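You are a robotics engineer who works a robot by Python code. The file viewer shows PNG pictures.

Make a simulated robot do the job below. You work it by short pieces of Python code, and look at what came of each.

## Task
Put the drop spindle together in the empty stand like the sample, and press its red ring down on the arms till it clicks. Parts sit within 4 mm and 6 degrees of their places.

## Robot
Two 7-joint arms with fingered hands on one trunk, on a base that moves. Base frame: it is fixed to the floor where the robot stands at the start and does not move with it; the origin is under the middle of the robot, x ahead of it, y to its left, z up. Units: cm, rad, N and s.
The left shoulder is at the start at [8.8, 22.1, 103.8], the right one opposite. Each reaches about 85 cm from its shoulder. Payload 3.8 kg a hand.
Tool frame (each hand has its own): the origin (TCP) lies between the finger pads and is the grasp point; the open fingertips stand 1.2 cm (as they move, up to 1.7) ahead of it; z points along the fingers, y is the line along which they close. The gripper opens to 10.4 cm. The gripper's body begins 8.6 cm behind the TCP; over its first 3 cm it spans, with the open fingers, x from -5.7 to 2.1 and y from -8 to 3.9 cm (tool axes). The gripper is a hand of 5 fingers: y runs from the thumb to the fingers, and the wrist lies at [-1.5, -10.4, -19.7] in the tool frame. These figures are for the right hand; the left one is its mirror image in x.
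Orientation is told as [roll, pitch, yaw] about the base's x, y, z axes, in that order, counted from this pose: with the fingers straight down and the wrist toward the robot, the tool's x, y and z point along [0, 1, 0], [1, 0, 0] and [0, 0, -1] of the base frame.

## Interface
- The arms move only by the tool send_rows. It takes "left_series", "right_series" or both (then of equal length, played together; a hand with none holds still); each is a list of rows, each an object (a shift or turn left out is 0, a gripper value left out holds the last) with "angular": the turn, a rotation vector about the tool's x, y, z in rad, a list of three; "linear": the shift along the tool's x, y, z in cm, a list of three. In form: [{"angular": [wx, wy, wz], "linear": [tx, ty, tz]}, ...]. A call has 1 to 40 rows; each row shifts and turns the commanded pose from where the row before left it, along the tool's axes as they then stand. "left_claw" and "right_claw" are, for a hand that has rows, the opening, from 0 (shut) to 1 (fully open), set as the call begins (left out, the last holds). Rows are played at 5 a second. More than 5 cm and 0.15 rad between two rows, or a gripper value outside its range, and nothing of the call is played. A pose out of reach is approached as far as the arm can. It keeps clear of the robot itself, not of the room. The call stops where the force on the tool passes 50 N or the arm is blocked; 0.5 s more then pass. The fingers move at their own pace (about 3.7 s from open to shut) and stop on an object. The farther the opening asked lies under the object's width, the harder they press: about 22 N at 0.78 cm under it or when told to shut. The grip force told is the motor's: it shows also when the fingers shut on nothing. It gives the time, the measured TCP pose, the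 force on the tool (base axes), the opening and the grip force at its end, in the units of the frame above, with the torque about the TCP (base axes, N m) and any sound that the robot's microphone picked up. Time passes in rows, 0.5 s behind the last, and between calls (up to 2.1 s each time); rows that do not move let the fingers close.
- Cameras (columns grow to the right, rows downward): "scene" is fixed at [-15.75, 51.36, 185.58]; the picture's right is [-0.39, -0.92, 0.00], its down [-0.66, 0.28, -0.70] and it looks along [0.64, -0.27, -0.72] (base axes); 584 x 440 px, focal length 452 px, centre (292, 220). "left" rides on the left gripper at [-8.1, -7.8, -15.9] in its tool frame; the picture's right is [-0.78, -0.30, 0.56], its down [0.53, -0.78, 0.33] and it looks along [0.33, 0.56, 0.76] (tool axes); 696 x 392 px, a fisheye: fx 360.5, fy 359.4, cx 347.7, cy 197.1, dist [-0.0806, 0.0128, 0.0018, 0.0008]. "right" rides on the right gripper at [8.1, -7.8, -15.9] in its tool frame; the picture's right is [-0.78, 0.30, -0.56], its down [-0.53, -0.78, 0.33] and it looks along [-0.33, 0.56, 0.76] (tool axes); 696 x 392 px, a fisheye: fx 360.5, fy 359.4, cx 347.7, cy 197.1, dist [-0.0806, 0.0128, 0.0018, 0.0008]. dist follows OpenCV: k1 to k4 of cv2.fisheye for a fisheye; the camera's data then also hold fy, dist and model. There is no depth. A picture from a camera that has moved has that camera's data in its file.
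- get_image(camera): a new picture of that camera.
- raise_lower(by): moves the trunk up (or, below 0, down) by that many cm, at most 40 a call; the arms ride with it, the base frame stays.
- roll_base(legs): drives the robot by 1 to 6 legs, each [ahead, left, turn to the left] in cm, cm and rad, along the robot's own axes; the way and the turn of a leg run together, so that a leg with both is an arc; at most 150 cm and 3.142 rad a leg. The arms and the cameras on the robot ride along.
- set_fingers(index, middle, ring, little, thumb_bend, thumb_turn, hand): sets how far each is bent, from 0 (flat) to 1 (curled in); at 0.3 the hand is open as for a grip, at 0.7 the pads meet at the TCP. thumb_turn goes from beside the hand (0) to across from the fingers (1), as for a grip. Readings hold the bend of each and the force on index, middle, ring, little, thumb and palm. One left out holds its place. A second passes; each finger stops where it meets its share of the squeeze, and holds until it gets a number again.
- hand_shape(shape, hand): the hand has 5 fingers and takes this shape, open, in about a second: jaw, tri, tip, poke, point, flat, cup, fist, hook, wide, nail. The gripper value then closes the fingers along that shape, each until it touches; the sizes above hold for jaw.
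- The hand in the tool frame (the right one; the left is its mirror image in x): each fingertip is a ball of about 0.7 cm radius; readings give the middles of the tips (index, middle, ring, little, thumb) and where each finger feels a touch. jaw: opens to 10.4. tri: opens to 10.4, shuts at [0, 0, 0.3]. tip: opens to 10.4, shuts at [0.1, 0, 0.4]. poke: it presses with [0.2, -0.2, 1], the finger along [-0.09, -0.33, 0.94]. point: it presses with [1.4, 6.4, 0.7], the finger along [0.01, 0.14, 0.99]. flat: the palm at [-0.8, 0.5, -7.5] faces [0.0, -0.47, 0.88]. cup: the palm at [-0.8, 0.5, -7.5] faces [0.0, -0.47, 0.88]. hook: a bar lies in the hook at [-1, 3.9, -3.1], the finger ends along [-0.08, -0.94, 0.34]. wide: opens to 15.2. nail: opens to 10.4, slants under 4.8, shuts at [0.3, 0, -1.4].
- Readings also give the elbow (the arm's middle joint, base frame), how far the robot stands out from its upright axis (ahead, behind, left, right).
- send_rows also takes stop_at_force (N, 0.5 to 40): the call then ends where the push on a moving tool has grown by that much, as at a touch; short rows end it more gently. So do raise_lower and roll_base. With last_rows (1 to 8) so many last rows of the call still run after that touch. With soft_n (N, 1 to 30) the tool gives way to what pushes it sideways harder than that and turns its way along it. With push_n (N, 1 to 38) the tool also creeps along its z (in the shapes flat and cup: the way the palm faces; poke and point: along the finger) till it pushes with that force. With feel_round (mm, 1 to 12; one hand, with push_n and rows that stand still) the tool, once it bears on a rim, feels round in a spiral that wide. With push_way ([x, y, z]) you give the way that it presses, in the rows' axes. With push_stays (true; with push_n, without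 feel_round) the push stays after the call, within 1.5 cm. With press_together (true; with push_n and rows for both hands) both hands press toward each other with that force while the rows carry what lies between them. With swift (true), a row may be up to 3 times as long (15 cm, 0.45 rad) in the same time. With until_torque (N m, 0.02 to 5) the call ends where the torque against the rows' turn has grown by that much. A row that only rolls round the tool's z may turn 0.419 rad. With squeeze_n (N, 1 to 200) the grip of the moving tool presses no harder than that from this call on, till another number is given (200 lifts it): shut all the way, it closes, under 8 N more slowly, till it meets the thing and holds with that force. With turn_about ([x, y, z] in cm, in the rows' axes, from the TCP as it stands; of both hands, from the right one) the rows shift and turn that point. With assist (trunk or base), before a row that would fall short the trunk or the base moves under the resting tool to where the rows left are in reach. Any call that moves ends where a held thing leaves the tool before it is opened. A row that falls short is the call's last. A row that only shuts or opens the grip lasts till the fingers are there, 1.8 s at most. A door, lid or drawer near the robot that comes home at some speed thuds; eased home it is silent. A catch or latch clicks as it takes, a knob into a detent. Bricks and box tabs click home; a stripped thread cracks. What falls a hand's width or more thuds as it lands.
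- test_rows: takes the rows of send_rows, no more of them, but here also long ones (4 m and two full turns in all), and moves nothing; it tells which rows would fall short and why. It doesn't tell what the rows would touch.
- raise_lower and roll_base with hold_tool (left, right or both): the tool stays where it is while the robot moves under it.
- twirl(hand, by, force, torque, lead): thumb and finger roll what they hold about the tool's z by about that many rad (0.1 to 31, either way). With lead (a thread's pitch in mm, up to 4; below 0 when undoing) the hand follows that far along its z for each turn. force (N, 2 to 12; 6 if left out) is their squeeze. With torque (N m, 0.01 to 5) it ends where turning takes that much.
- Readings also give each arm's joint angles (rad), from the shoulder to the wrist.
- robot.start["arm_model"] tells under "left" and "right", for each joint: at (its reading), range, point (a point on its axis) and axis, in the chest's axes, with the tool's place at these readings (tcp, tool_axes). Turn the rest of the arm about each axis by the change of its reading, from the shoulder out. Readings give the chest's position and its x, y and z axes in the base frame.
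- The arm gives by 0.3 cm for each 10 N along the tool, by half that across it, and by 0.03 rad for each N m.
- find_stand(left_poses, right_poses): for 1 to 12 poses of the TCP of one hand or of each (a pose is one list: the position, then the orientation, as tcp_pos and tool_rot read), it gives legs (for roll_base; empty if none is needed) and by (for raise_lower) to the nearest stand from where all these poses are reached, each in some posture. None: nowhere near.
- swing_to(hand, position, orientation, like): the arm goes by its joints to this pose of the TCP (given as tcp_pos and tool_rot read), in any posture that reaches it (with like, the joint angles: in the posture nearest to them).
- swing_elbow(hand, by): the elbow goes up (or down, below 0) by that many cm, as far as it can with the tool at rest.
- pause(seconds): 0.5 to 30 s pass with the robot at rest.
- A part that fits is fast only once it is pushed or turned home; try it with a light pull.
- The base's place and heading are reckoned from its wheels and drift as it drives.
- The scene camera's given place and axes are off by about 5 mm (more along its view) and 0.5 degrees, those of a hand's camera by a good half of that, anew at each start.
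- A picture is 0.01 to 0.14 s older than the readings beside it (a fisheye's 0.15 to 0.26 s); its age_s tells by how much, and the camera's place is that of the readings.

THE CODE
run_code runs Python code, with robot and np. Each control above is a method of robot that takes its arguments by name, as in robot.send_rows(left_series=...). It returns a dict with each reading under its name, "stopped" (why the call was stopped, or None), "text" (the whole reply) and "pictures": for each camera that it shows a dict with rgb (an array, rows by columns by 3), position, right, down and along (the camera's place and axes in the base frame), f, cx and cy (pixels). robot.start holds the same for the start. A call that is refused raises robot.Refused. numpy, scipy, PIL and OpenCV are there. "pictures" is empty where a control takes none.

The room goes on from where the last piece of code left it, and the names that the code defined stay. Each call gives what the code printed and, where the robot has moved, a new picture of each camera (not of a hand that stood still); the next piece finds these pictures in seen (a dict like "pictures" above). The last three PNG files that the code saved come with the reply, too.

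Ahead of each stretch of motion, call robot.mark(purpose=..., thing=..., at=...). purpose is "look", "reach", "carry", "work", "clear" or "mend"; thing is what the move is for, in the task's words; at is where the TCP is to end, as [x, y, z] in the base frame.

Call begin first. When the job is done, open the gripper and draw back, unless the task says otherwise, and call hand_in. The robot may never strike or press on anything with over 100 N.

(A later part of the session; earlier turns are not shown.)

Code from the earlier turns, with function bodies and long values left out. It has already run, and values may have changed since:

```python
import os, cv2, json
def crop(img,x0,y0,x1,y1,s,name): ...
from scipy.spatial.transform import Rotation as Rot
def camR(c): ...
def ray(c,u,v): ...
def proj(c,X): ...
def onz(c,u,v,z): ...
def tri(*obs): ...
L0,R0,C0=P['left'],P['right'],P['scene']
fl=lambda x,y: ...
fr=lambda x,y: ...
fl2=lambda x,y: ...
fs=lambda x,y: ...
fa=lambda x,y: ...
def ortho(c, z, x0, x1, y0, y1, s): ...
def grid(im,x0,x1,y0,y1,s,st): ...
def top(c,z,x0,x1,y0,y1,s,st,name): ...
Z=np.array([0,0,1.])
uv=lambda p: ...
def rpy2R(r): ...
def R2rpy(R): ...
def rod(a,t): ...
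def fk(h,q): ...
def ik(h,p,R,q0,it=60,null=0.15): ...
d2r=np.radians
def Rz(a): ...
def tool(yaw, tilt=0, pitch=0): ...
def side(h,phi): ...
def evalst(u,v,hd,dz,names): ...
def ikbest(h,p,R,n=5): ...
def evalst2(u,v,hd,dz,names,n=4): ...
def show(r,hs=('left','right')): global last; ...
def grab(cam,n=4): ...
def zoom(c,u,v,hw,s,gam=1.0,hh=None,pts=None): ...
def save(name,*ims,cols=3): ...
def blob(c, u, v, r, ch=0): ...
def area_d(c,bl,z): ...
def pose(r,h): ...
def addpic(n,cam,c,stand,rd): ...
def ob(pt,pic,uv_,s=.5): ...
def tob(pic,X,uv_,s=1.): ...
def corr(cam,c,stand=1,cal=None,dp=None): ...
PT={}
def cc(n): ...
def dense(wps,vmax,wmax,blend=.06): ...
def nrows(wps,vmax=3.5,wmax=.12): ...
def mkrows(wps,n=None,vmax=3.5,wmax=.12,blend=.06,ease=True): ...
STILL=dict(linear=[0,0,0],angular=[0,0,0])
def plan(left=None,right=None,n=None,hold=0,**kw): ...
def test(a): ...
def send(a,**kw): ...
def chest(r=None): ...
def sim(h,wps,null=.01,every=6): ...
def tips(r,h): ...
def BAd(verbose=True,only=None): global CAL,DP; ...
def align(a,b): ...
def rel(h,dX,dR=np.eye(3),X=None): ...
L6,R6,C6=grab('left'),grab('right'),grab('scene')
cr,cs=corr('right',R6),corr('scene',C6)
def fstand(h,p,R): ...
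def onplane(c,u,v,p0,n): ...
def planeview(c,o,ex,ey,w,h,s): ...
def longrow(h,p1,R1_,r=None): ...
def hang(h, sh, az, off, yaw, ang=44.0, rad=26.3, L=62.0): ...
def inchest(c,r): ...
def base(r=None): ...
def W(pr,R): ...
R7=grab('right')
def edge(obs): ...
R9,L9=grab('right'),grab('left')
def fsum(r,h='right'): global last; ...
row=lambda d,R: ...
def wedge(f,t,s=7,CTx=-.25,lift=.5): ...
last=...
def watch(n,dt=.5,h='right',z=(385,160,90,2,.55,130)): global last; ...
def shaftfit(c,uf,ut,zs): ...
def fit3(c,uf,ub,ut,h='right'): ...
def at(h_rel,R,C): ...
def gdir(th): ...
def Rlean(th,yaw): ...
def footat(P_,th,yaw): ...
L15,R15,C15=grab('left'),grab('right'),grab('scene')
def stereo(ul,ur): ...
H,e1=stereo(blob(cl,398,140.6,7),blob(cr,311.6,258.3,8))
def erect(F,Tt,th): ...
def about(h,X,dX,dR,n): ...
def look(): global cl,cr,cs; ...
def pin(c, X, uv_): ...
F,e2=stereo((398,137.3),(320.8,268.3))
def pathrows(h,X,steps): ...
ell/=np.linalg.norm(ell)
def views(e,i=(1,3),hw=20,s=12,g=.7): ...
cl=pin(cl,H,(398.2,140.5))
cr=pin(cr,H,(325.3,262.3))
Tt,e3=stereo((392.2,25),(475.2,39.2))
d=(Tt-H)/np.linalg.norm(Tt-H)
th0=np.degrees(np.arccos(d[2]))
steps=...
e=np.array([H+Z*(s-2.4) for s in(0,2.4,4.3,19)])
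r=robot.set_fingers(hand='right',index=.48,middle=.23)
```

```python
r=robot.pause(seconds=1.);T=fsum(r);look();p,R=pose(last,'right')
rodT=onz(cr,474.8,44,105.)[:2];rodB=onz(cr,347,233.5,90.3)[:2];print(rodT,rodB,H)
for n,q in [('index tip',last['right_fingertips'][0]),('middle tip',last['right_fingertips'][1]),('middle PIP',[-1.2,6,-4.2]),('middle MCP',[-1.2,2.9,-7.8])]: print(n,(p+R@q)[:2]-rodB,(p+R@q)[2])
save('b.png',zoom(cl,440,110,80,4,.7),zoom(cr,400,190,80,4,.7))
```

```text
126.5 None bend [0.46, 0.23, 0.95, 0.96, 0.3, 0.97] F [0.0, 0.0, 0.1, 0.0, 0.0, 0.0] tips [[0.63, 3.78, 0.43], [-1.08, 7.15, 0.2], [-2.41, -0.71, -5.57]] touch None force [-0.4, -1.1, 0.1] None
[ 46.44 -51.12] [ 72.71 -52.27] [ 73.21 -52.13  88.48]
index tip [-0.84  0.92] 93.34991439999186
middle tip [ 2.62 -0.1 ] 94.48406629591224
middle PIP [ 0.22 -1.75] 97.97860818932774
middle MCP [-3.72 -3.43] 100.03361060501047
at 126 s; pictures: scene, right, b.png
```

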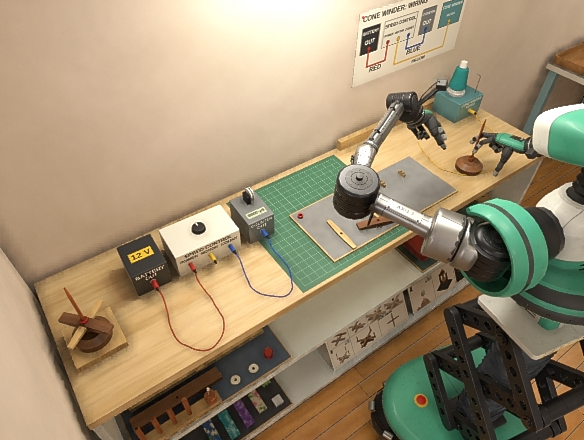

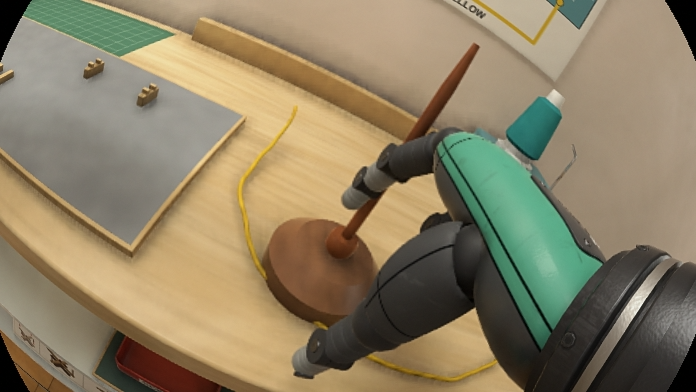

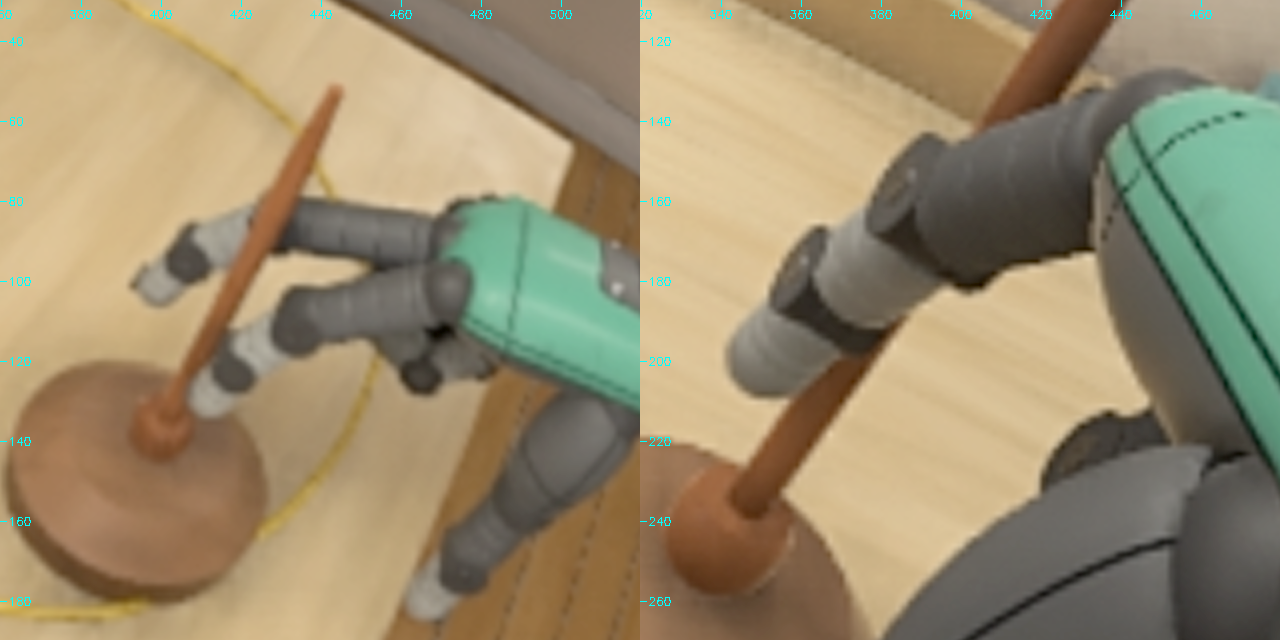

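```python
r=robot.send_rows(**plan(right=[rel('right',[-3.4,-3,.3]),rel('right',[-9,-4.5,4])],vmax=1.6));fsum(r)
r=robot.hand_shape(shape='tip',hand='right');r=robot.hand_shape(shape='tip',hand='left');show(r);look();views(e,hw=30,s=8)
DH=np.array([61.08,-9.0,87.7]);LH=np.array([61.39,3.2,86.6]);yD=-5.2;yL=10.3
xD=Rz(yD)@[0,1,0];xL=Rz(yL)@[1,0,0]
RD=tool(yD,25);RL=tool(yL-90,-25);gD=DH-2.9*xD;gL=LH+4.8*xL
print(RD.T@Z,RL.T@Z)
wr=[([56,-45,101],tool(8,15,-5)),([gD[0],gD[1],92.5],RD)];wl=[([gL[0],gL[1],93],RL)]
sim('right',wr,every=10);sim('left',wl+[([gL[0],gL[1],86.8],RL)],every=10);a=plan(left=wl,right=wr,hold=2);test(a)
```

```text
128.7 None bend [0.48, 0.23, 0.95, 0.96, 0.3, 0.97] F [0.1, 0.0, 0.0, 0.0, 0.1, 0.0] tips [[0.6, 3.61, 0.39], [-1.08, 7.15, 0.2], [-2.41, -0.71, -5.57]] touch None force [0.5, -0.2, -0.3] None
t 130.5 stopped None
left tcp_pos=[66.1, -30.15, 106.91] tool_rot=[-0.725, 0.237, -0.559] contact_force=[0.2, -0.2, -0.3] ft_torque=[0.01, 0.01, 0.01] grip_width=9.28 finger_force=0.0 shape=tip bend=[0.31, 0.91, 0.95, 0.96, 0.33, 0.97] finger forces=[0.0, 0.1, 0.0, 0.1, 0.0, 0.0] fingertips=[[-0.11, 5.79, 0.21], [0.96, -0.4, -4.5], [2.53, -0.7, -5.63], [3.62, -0.76, -6.23], [-0.1, -5.85, 0.25]] joint angles=[1.838, 0.77, -1.527, 1.693, 2.079, -1.031, 0.616] elbow=[46.08, 9.98, 118.25]
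right tcp_pos=[59.63, -57.24, 96.1] tool_rot=[0.23, -0.393, 0.209] contact_force=[-0.5, 0.3, 0.6] ft_torque=[-0.01, 0.07, 0.01] grip_width=9.72 finger_force=0.1 shape=tip bend=[0.31, 0.93, 0.95, 0.96, 0.33, 0.97] finger forces=[0.1, 0.0, 0.0, 0.1, 0.0, 0.0] fingertips=[[-0.02, 5.84, 0.21], [-0.94, -0.34, -4.72], [-2.41, -0.71, -5.57], [-3.56, -0.92, -6.07], [0.02, -5.98, 0.22]] joint angles=[-0.848, 1.054, 0.869, 2.475, 1.187, -0.623, 0.33] elbow=[13.61, -79.13, 106.72]
trunk travel left (down, up)=[-23.1, 22.6] robot x, y, heading=[18.54, -30.02, -0.003] stands out=[56.1, 34.2, 47.1, 56.1] chest position=[19.26, -30.2, 115.74] chest axes=[[0.9909, 0.0, -0.1344], [0.0, 1.0, 0.0], [0.1344, 0.0, 0.9909]]
[ 0.42  0.   -0.91] [-0.42  0.   -0.91]
   10 [-0.57  1.64  0.81  2.51  1.22 -0.96  1.1 ] e0.105 m0.00 elbow [  9.33 -85.27 117.08] wrist [ 34.82 -64.44 118.08]
   20 [-0.77  2.23  0.98  2.51  0.97 -0.96  1.89] e0.006 m0.00 elbow [ 23.13 -80.62 126.22] wrist [ 36.11 -52.11 116.06]
   30 [-1.15  2.57  1.26  2.29  0.84 -1.13  2.11] e0.076 m0.00 elbow [ 33.15 -74.7  121.66] wrist [ 40.06 -43.63 113.21]
   40 [-1.15  2.57  1.22  2.17  0.77 -0.94  2.26] e0.526 m0.00 elbow [ 33.15 -74.74 121.54] wrist [ 43.73 -44.93 112.36]
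   10 [ 1.64  0.93 -1.38  1.63  2.15 -1.21  0.1 ] e0.000 m0.71 elbow [ 44.92   4.01 114.48] wrist [ 67.17 -19.86 118.84]
   20 [ 1.5   1.01 -1.29  1.47  2.2  -1.43 -0.4 ] e0.000 m0.58 elbow [ 43.2    6.03 112.42] wrist [ 70.94 -11.51 115.16]
   30 [ 1.43  1.02 -1.25  1.22  2.18 -1.66 -0.9 ] e0.000 m0.35 elbow [ 42.81   6.27 111.25] wrist [ 74.25  -3.53 111.65]
   40 [ 1.32  0.96 -1.27  1.01  2.12 -1.68 -1.22] e0.000 m0.33 elbow [ 43.33   4.96 108.82] wrist [ 75.51  -0.15 104.05]
right hand would fall short: row 2, 3, 4, 5, 6, 7, 8, 9, 10, 11, 12, 13 (row 2: joint 4 at its end (1 is at the shoulder); short by 2.4 cm and 0.052 rad; another posture of the arm reaches the last pose; with assist the robot looks for a place from which the rows are in reach)
left fingertips at the last pose, as now bent (base frame): [[67.0, -1.6, 92.9], [68.8, 5.0, 96.9], [70.5, 5.6, 97.1], [71.7, 6.0, 97.1], [64.9, 10.0, 92.9]]
right fingertips at the last pose, as now bent (base frame): [[66.6, -12.3, 92.4], [60.1, -14.7, 96.4], [59.7, -16.4, 96.5], [59.3, -17.6, 96.6], [54.8, -11.3, 92.4]]
at 131 s; pictures: scene, right, left, a.png
```

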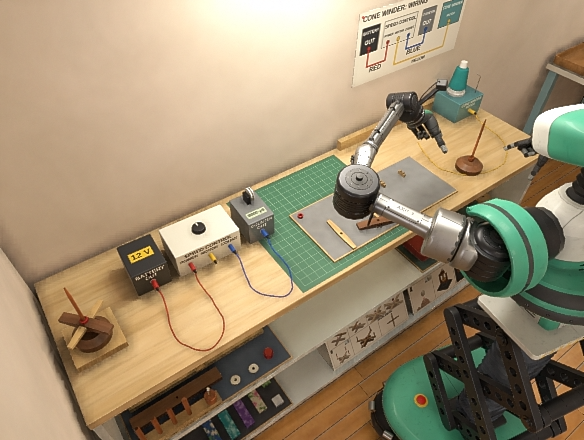

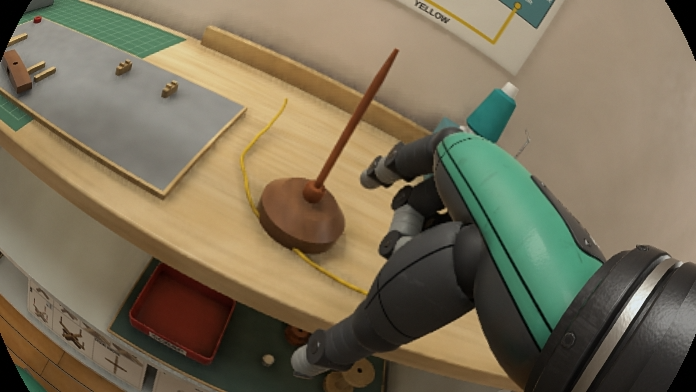

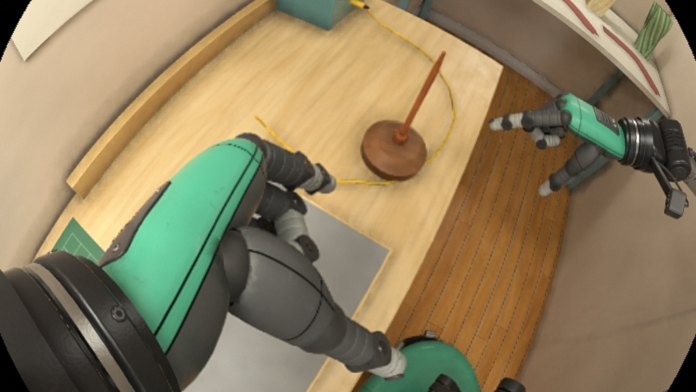

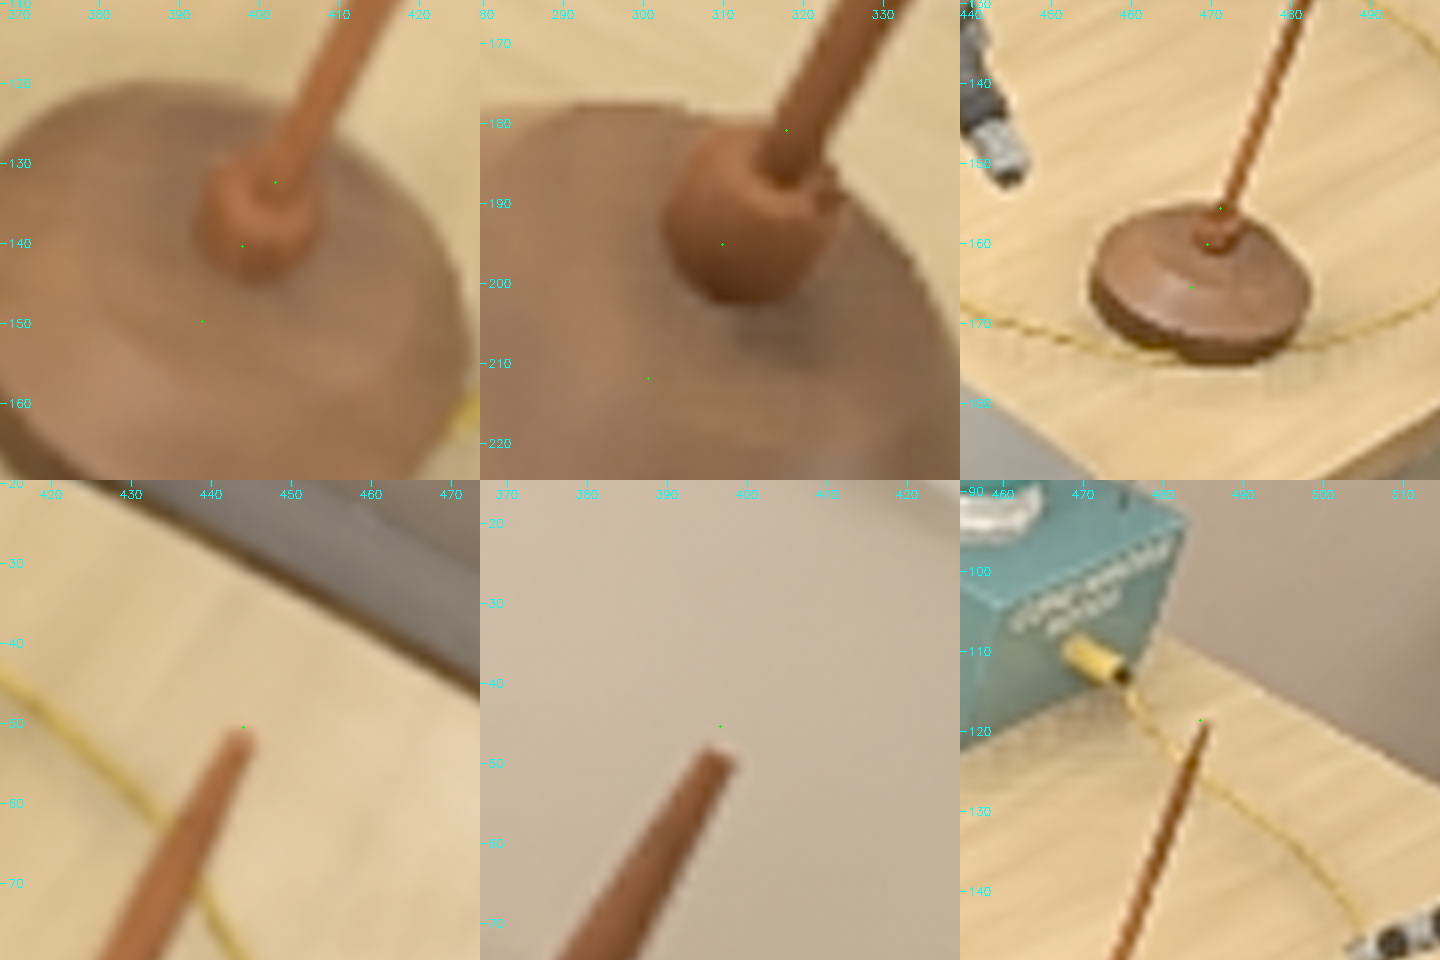

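```python
TIP,e_=stereo((443.5,52),(396.4,49));BT,e2=stereo((401.3,133),(317,185));print(TIP,e_,BT,e2)
end=([gD[0],gD[1],92.5],RD)
for via in ([([62,-54,99],tool(15,15,10)),([64,-38,97],tool(15,20,8))],[([61,-55,97],tool(20,20,15)),([64,-40,95],tool(25,25,10))],[([62,-52,98],tool(35,20,5)),([65,-35,96],tool(30,25,0))]):
    a=plan(right=via+[end],hold=2);print(len(a['right_series']),robot.test_rows(**a)['text'].split('\n')[0]);sim('right',via+[end],every=10,null=.05)
c_,Rc=chest();q0=np.array(last['right_joint angles'])
q1,e_,m_,_=ik('right',Rc.T@(np.array(end[0])-c_),Rc.T@RD,[1.2,.2,-1.2,1.9,.9,-1.1,1.5],null=.03);print(q1,e_,m_)
for s in np.linspace(0,1,9):
    pp,RR,pts,_=fk('right',q0+(q1-q0)*s);print(round(s,2),c_+Rc@pp,'elbow',uv(c_+Rc@pts[3]))
```

```text
[ 73.21 -52.27 104.79] [0.01, 0.01] [ 73.27 -52.28  89.92] [0.04, 0.04]
21 every row is in reach
   10 [-0.31  1.75  0.47  2.18  1.72 -0.91  0.49] e0.000 m0.34 elbow [ 10.35 -84.99 120.04] wrist [ 40.94 -72.93 118.19]
   20 [-0.59  2.24  0.67  2.13  1.78 -0.6   0.85] e0.000 m0.33 elbow [ 21.16 -80.47 128.27] wrist [ 46.15 -62.37 116.76]
   30 [-0.98  2.56  1.07  2.13  1.11 -0.79  1.81] e0.000 m0.01 elbow [ 31.73 -74.71 125.26] wrist [ 45.56 -47.26 113.43]
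   40 [-1.15  2.57  1.22  2.17  0.77 -0.94  2.26] e0.526 m0.00 elbow [ 33.15 -74.74 121.54] wrist [ 43.73 -44.93 112.37]
22 every row is in reach
   10 [-0.29  1.65  0.42  2.13  1.81 -0.94  0.27] e0.000 m0.38 elbow [  9.04 -85.23 117.42] wrist [ 40.6  -75.91 116.1 ]
   20 [-0.7   2.16  0.69  2.01  2.12 -0.65  0.31] e0.000 m0.41 elbow [ 20.76 -81.96 125.38] wrist [ 48.07 -67.16 114.43]
   30 [-0.9   2.55  0.92  2.11  1.2  -0.56  1.66] e0.000 m0.02 elbow [ 30.57 -75.06 126.79] wrist [ 46.64 -50.35 112.1 ]
   40 [-1.15  2.57  1.22  2.17  0.77 -0.94  2.26] e0.526 m0.00 elbow [ 33.15 -74.74 121.54] wrist [ 43.73 -44.93 112.37]
21 every row is in reach
   10 [-0.27  1.7   0.38  2.13  1.93 -0.8   0.04] e0.000 m0.38 elbow [  9.55 -85.16 118.53] wrist [ 40.88 -75.41 115.72]
   20 [-0.69  2.16  0.69  2.05  2.12 -0.52  0.21] e0.000 m0.41 elbow [ 20.64 -81.92 125.61] wrist [ 47.32 -66.07 114.6 ]
   30 [-0.91  2.55  0.93  2.11  1.06 -0.51  1.72] e0.000 m0.01 elbow [ 30.76 -74.95 126.64] wrist [ 46.69 -50.14 111.97]
   40 [-1.15  2.57  1.22  2.17  0.77 -0.94  2.26] e0.526 m0.00 elbow [ 33.15 -74.74 121.54] wrist [ 43.73 -44.93 112.37]
[ 1.3   0.12 -1.42  1.87  0.49 -1.51  1.86] 4.68146491166846e-16 0.49493450268683614
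0.0 [ 59.57 -57.17  96.05] elbow [ -3.37 -79.94 106.73]
0.12 [ 60.67 -57.1   92.95] elbow [ -2.24 -78.15 101.55]
0.25 [ 62.35 -53.22  90.4 ] elbow [  1.08 -76.29  96.64]
0.38 [ 64.22 -46.08  89.35] elbow [  6.36 -74.36  92.85]
0.5 [ 65.28 -36.94  90.06] elbow [ 13.04 -72.35  90.87]
0.62 [ 64.72 -27.48  91.76] elbow [ 20.33 -70.21  91.11]
0.75 [ 62.75 -19.4   93.11] elbow [ 27.36 -67.89  93.61]
0.88 [ 60.79 -14.01  93.19] elbow [ 33.36 -65.35  98.1 ]
1.0 [ 60.82 -11.89  92.5 ] elbow [ 37.76 -62.59 104.05]
at 134 s; pictures: scene
```

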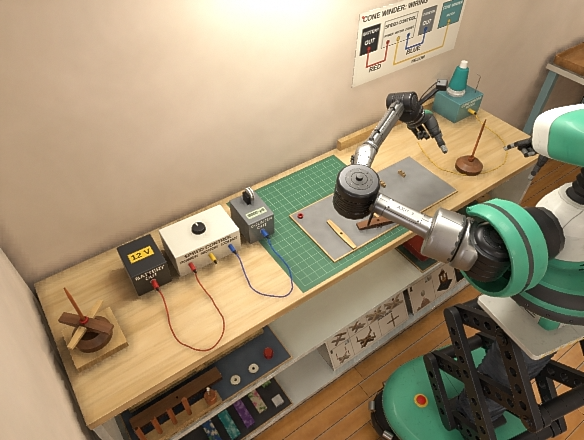

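```python
wr=[([61,-54,99],tool(15,15,10)),([63.5,-38,97],tool(15,20,8)),end];a=plan(left=wl,right=wr,hold=2);t_=robot.test_rows(**a);print(t_['text'])
if t_['text'].startswith('every'):
    robot.mark(purpose='reach',thing='spindle arms',at=[float(gD[0]),float(gD[1]),87.])
    r=send(a,left_claw=.3,right_claw=.42);look();L16,R16=cl,cr
    save('a.png',zoom(cr,*proj(cr,DH)[0],110,5,.7));save('b.png',zoom(cl,*proj(cl,LH)[0],110,5,.7));save('c.png',zoom(cl,*proj(cl,DH)[0],70,5,.7),zoom(cr,*proj(cr,LH)[0],70,5,.7))
```

```text
every row is in reach
left fingertips at the last pose, as now bent (base frame): [[67.0, -1.6, 92.9], [68.7, 5.0, 97.0], [70.5, 5.7, 97.1], [71.7, 6.0, 97.2], [64.9, 10.0, 92.9]]
right fingertips at the last pose, as now bent (base frame): [[66.6, -12.4, 92.4], [60.1, -14.7, 96.5], [59.7, -16.5, 96.5], [59.4, -17.7, 96.6], [54.8, -11.3, 92.4]]
t 140.9 stopped None
left tcp_pos=[66.15, 4.09, 93.06] tool_rot=[-0.441, 0.004, -1.387] contact_force=[0.4, 0.2, -1.2] mean force=[-0.56, -0.01, -0.42] ft_torque=[0.05, -0.03, 0.03] grip_width=3.07 finger_force=0.0 shape=tip bend=[0.58, 0.93, 0.95, 0.96, 0.59, 1.0] finger forces=[0.0, 0.1, 0.1, 0.0, 0.0, 0.0] fingertips=[[-0.08, 2.19, 0.48], [0.94, -0.4, -4.65], [2.5, -0.77, -5.54], [3.7, -0.8, -6.25], [0.06, -2.32, 0.31]] joint angles=[1.513, 1.014, -1.41, 1.079, 2.218, -1.721, -1.141] elbow=[40.87, 15.15, 112.39]
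right tcp_pos=[60.52, -12.18, 92.54] tool_rot=[0.439, -0.002, -0.091] contact_force=[-0.5, 0.3, -0.5] mean force=[-0.63, -0.01, -0.53] ft_torque=[0.03, 0.01, 0.02] grip_width=4.19 finger_force=0.0 shape=tip bend=[0.53, 0.93, 0.95, 0.96, 0.55, 1.0] finger forces=[0.0, 0.0, 0.0, 0.0, 0.0, 0.0] fingertips=[[0.06, 2.81, 0.42], [-0.94, -0.34, -4.72], [-2.41, -0.71, -5.57], [-3.63, -0.79, -6.22], [-0.05, -2.98, 0.33]] joint angles=[0.946, 0.028, -1.161, 1.888, 0.206, -1.63, 1.559] elbow=[45.5, -50.71, 95.74]
left joints allow a turn about the tool's z of=[0.349, -3.665] right joints allow a turn about the tool's z of=[1.571, -4.363] trunk travel left (down, up)=[-23.1, 22.6] robot x, y, heading=[18.54, -30.02, -0.003] stands out=[59.8, 34.2, 52.0, 35.5] chest position=[19.28, -30.2, 115.71] chest axes=[[0.9909, 0.0, -0.1348], [0.0, 1.0, 0.0001], [0.1348, -0.0001, 0.9909]]
at 141 s; pictures: scene, right, left, a.png, b.png, c.png
```

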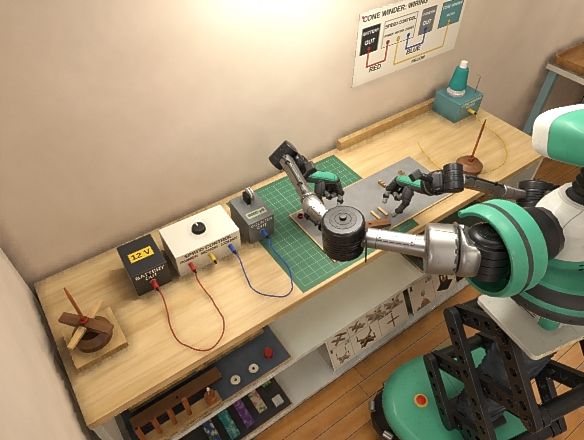

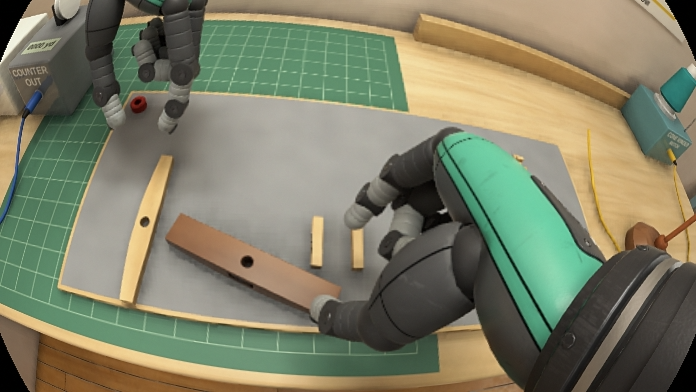

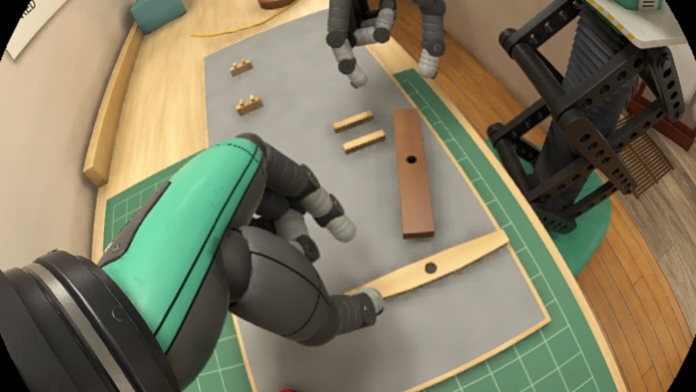

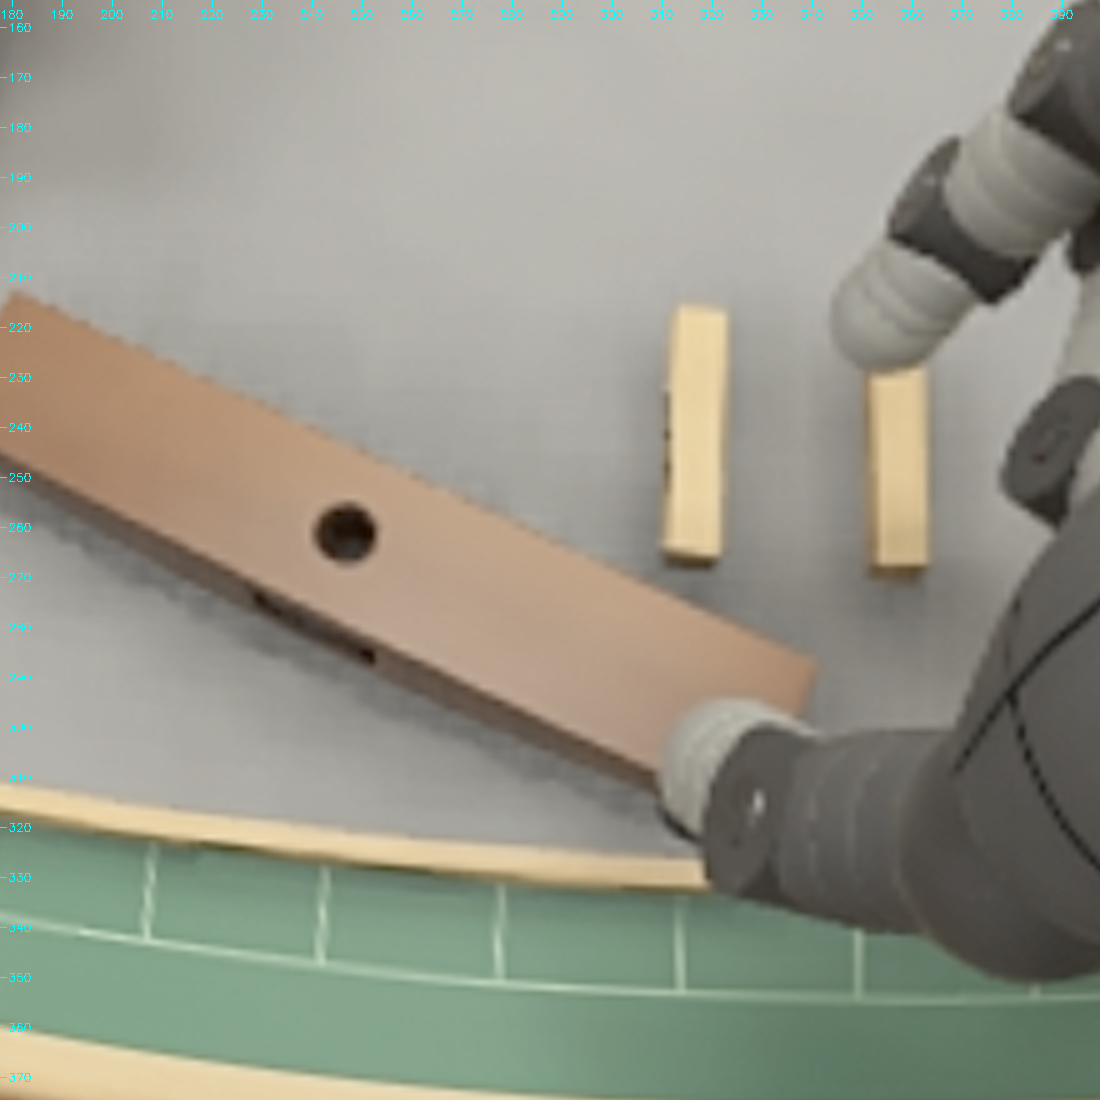

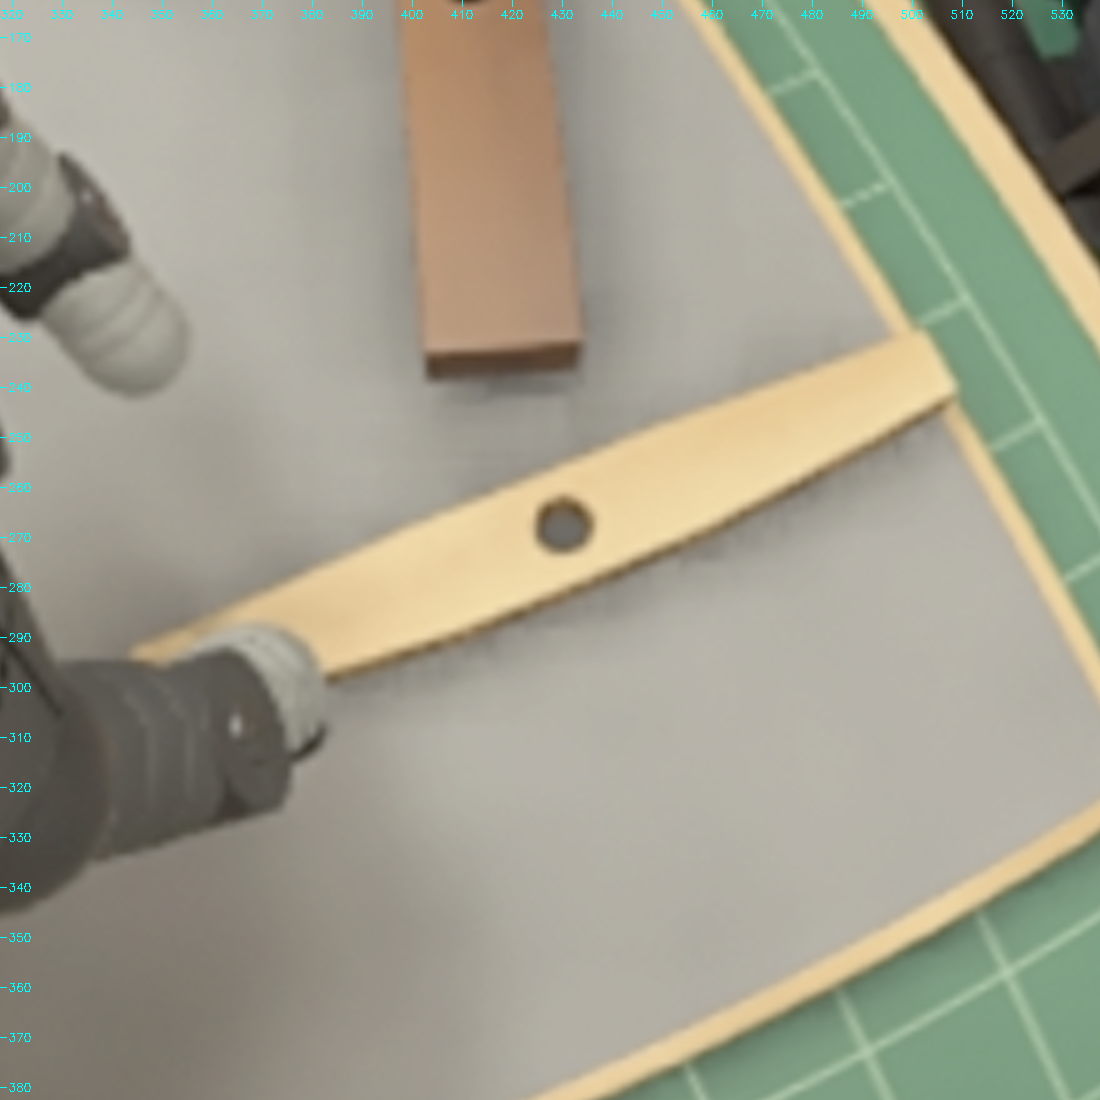

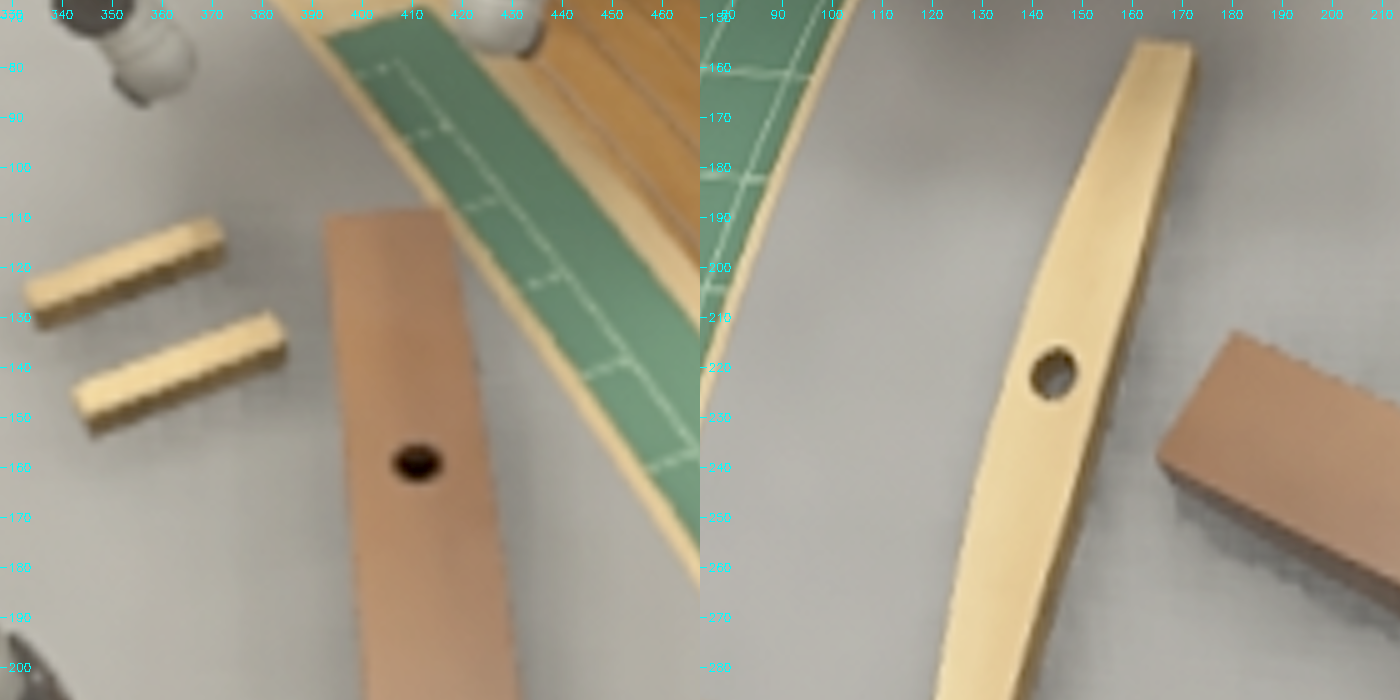

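```python
M={}
for n,a_,b_ in [('dh',(410.9,159.2),(246.8,261)),('lh',(430.3,267.5),(144.3,221)),('d_lf',(402.6,233.3),(180.6,212.6)),('d_ln',(433.8,230.8),(164.8,237.7)),('d_rf',(392.4,109.6),(341.5,286.7)),('l_fr',(343.5,293.3),(171.6,155.3)),('s1 nl',(385,134.6),(310.3,264.7)),('s1 nr',(381.4,129),(321.6,266)),('s1 fr',(342,144.6),(323,216.5)),('s1 fl',(345.3,150.5),(312.6,215.3)),('s2 nl',(372.5,115),(352,267.4))]:
    M[n],e_=stereo(a_,b_);print(n,M[n],e_)
save('a.png',zoom(cl,548,320,14,14),zoom(cr,62,287,14,14),zoom(cr,127,301,14,14,.7),zoom(cl,504,236,14,14,.7),zoom(cr,240,280,24,8,.5),zoom(cr,139,104,14,14,.7),zoom(cl,418,235,24,8,.6),zoom(cr,170,238,14,14,.6),cols=4)
save('b.png',zoom(R0,135,68,40,10,.5,hh=35),zoom(L0,502,180,45,10,.5,hh=35))
top(cr,87.6,55,69,-17,7,50,1,'c.png')
```

```text
dh [60.53 -6.29 87.65] [0.06, 0.06]
lh [61.11  2.88 86.71] [0.05, 0.05]
d_lf [62.59 -0.03 87.25] [0.04, 0.04]
d_ln [60.27  0.3  87.23] [0.05, 0.05]
d_rf [ 60.77 -12.91  87.24] [0.03, 0.03]
l_fr [67.56  3.59 86.79] [0.05, 0.05]
s1 nl [ 62.02 -10.47  86.61] [0.05, 0.05]
s1 nr [ 62.19 -11.27  86.57] [0.07, 0.07]
s1 fr [ 66.09 -10.38  86.57] [0.02, 0.02]
s1 fl [65.9  -9.58 86.6 ] [0.01, 0.01]
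s2 nl [ 62.69 -13.4   86.54] [0.05, 0.05]
at 141 s; pictures: a.png, b.png, c.png
```

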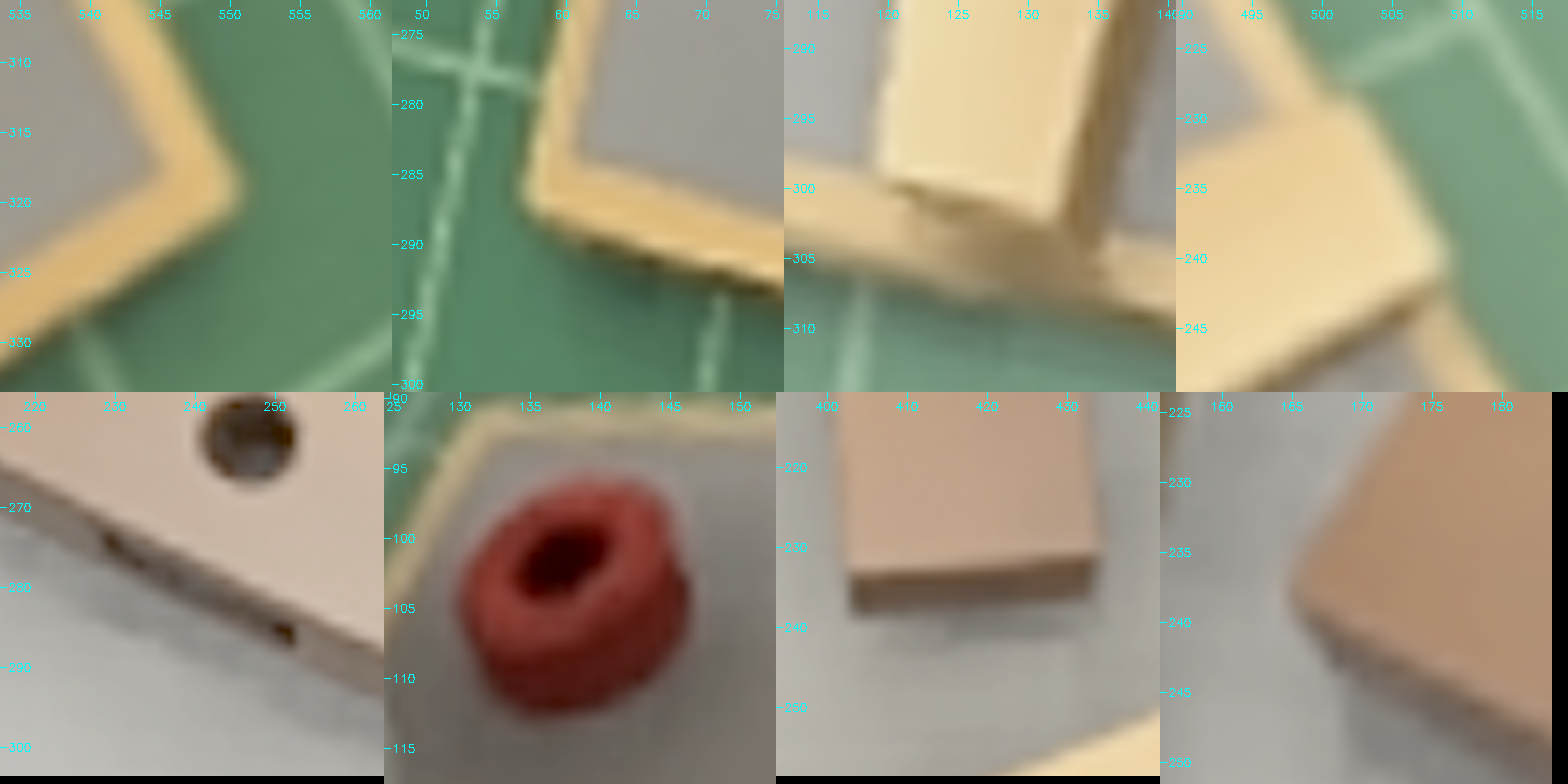

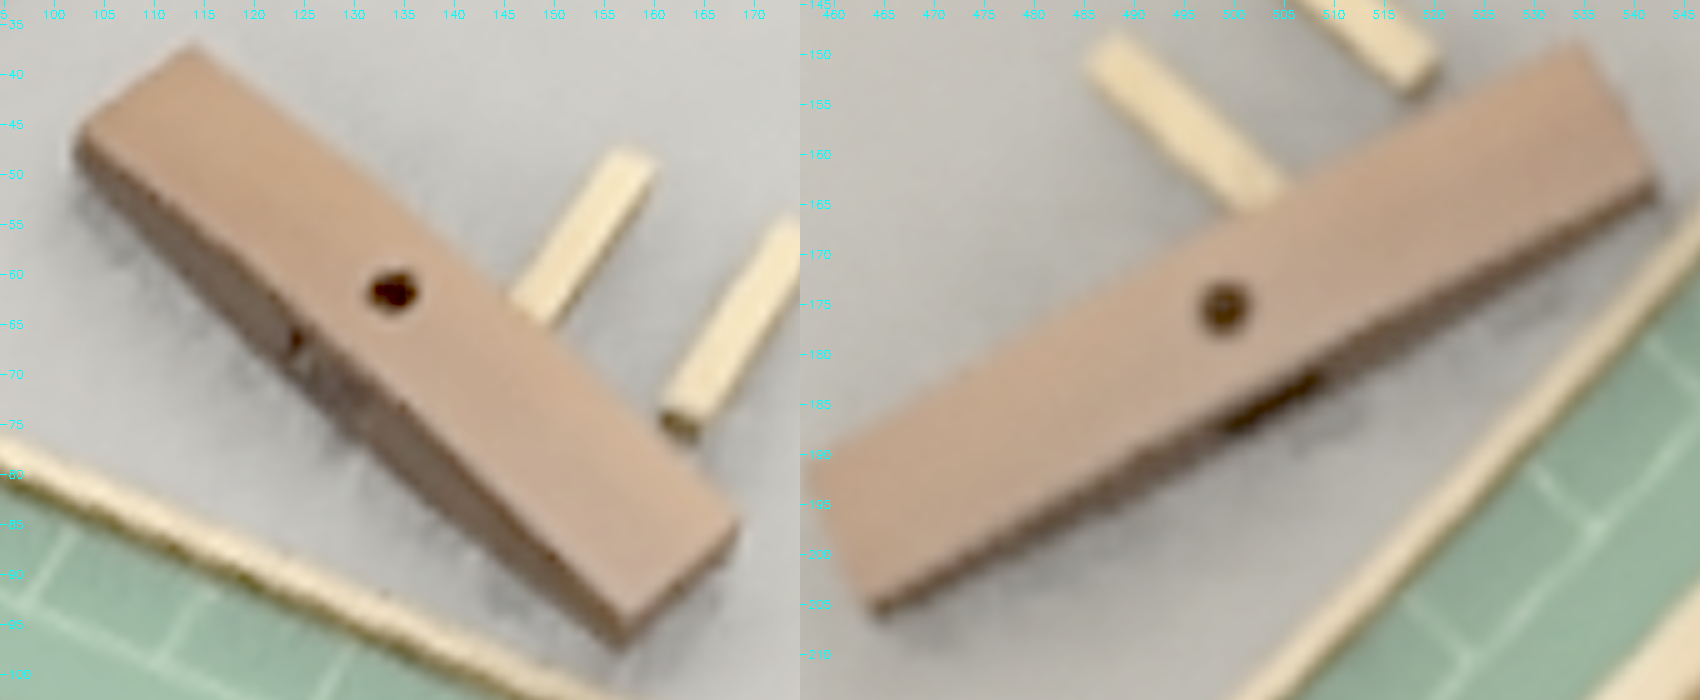

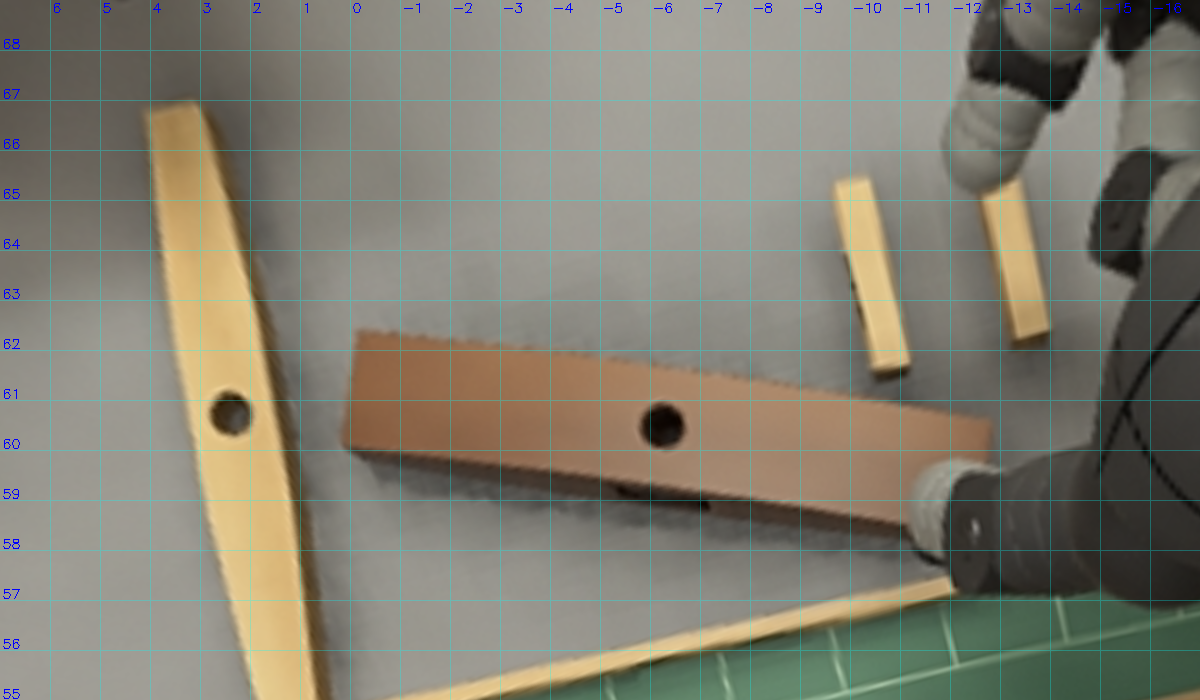

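```python
print(sorted(os.listdir('pics'))[-30:])
save('a.png',*[zoom(c,378,218,35,6,.8,hh=25) for c in (C0,C6,C15,cs)],*[zoom(c,472,150,35,6,.8,hh=35) for c in (C0,C6,C15,cs)],cols=4)
c7=corr('right',R7);print(proj(c7,[DH,M['dh']]));c9=corr('left',L9);print(onz(c9,373.3,353,87.65))
```

```text
['839_left.json', '839_left.png', '840_left.json', '840_left.png', '841_left.json', '841_left.png', '842_left.json', '842_left.png', '843_right.json', '843_right.png', '844_right.json', '844_right.png', '845_right.json', '845_right.png', '846_right.json', '846_right.png', '847_scene.json', '847_scene.png', '848_scene.json', '848_scene.png', '849_scene.json', '849_scene.png', '850_scene.json', '850_scene.png', '851_left.json', '851_left.png', '851_right.json', '851_right.png', '851_scene.json', '851_scene.png']
[[54.23 45.65]
 [44.28 38.77]]
[61.06 -8.9  87.65]
at 141 s; pictures: a.png
```

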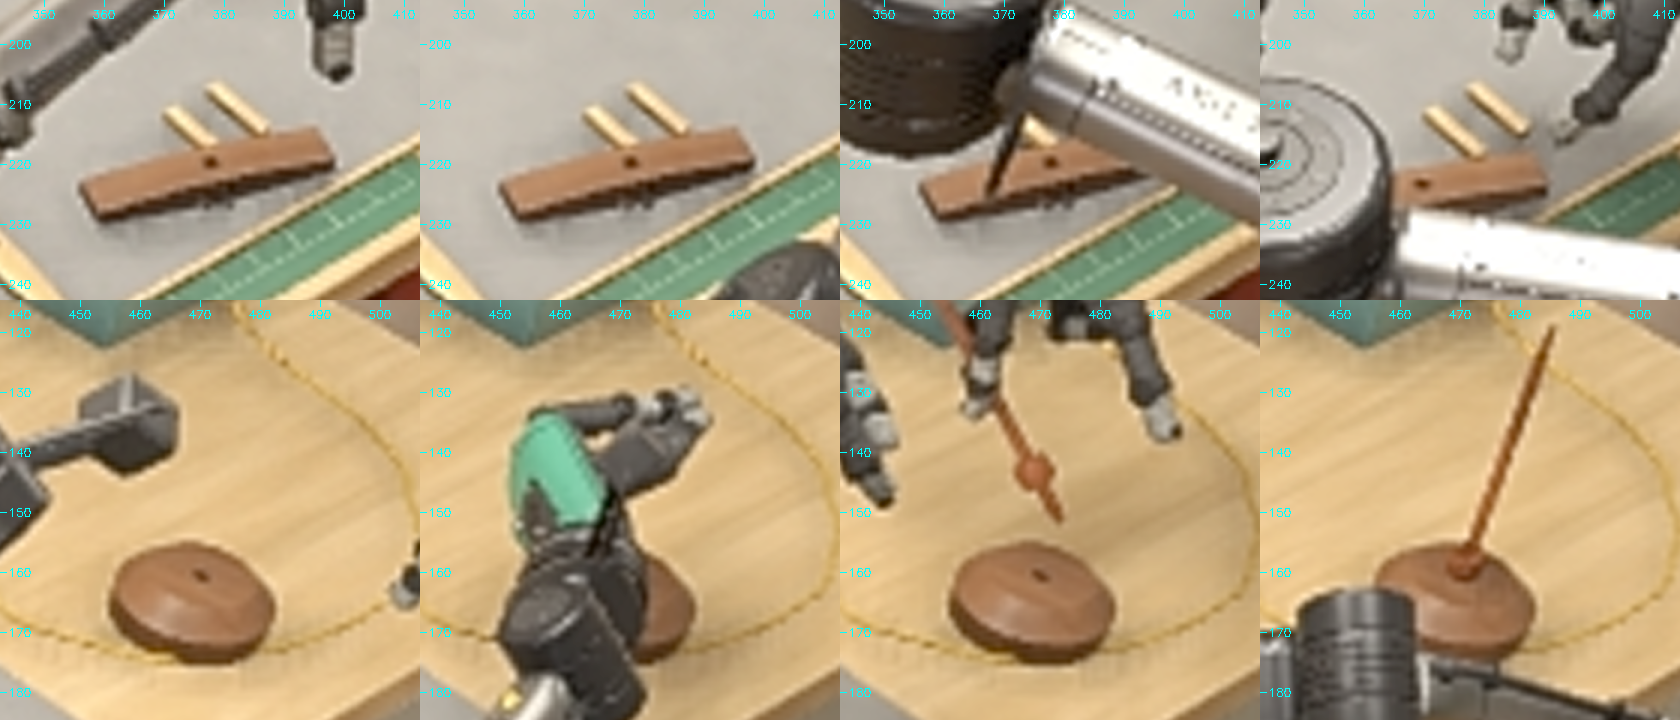

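```python
M['mat'],e_=stereo((545,317.6),(60.7,283.6));print('mat',M['mat'],e_)
for n,a_,b_ in [('l_nr',(502,228.4),(131.8,302.3)),('l_nl',(509.2,240.4),(119,299))]:
    M[n],e_=stereo(a_,b_);print(n,M[n],e_)
def below(c,X,uv_):
    o,d=ray(c,*uv_);t=((X-o)[:2]@d[:2])/(d[:2]@d[:2]);return (o+t*d)[2]
print('dark end bottom',below(cl,M['d_lf'],(403.2,238.7)),below(cl,M['d_ln'],(433.2,236.3)),'light end bottom',below(cr,M['l_nr'],(135,304.2)),below(cr,M['l_fr'],(173.6,159.5)),'stop bottom',below(cl,M['s1 fl'],(346,154.3)))
xD=M['d_lf']-M['d_rf'];print('dark len',np.linalg.norm(xD),'width',np.linalg.norm(M['d_lf']-M['d_ln']));xD[2]=0;xD/=np.linalg.norm(xD);yDv=np.cross(xD,Z);yD=np.degrees(np.arctan2(yDv[1],yDv[0]));print(yD)
nL=(M['l_nr']+M['l_nl'])/2;xL=M['lh']-nL;print('light half',np.linalg.norm(xL),'nose width',np.linalg.norm(M['l_nr']-M['l_nl']));xL[2]=0;xL/=np.linalg.norm(xL);yL=np.degrees(np.arctan2(xL[1],xL[0]));print(yL)
g=lambda im:(255*(im/255.)**.5).astype(np.uint8)
o=M['dh']-yDv*1.19;o[2]=86.8
i1=grid(g(planeview(cr,o,-xD,Z,14,3,100)),-1.5,1.5,-7,7,100,.5)
x0=Rz(-5.1)@[0,1,0];o0=PT['dh']-np.cross(x0,Z)*1.19-[0,0,.85]
i2=grid(g(planeview(cc('L0'),o0,-x0,Z,14,3,100)),-1.5,1.5,-7,7,100,.5);i3=grid(g(planeview(cc('R0'),o0,-x0,Z,14,3,100)),-1.5,1.5,-7,7,100,.5)
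i4=grid(planeview(cr,M['lh'],-xL,np.cross(Z,-xL),14,3,100),-1.5,1.5,-7,7,100,.5)
save('a.png',i1,i2,i3,i4,cols=1)
top_=onz(cr,137.4,101.7,87.0);print('ring top',top_,[onz(cr,137.4,101.7,z) for z in(86.7,87.3)])
```

```text
mat [53.27  8.82 85.87] [0.03, 0.03]
l_nr [54.82  1.1  86.6 ] [0.06, 0.06]
l_nl [54.58  2.23 86.62] [0.05, 0.05]
dark end bottom 86.34275550675206 86.30804116320893 light end bottom 86.02693676261721 86.1309161385515 stop bottom 86.04839166636316
dark len 13.006611484810495 width 2.340450465351088
-8.030324281164757
light half 6.525332425002891 nose width 1.1527603112070814
10.770856797868467
ring top [72.35 10.98 87.  ] [array([72.6 , 11.26, 86.7 ]), array([72.09, 10.7 , 87.3 ])]
at 141 s; pictures: a.png
```

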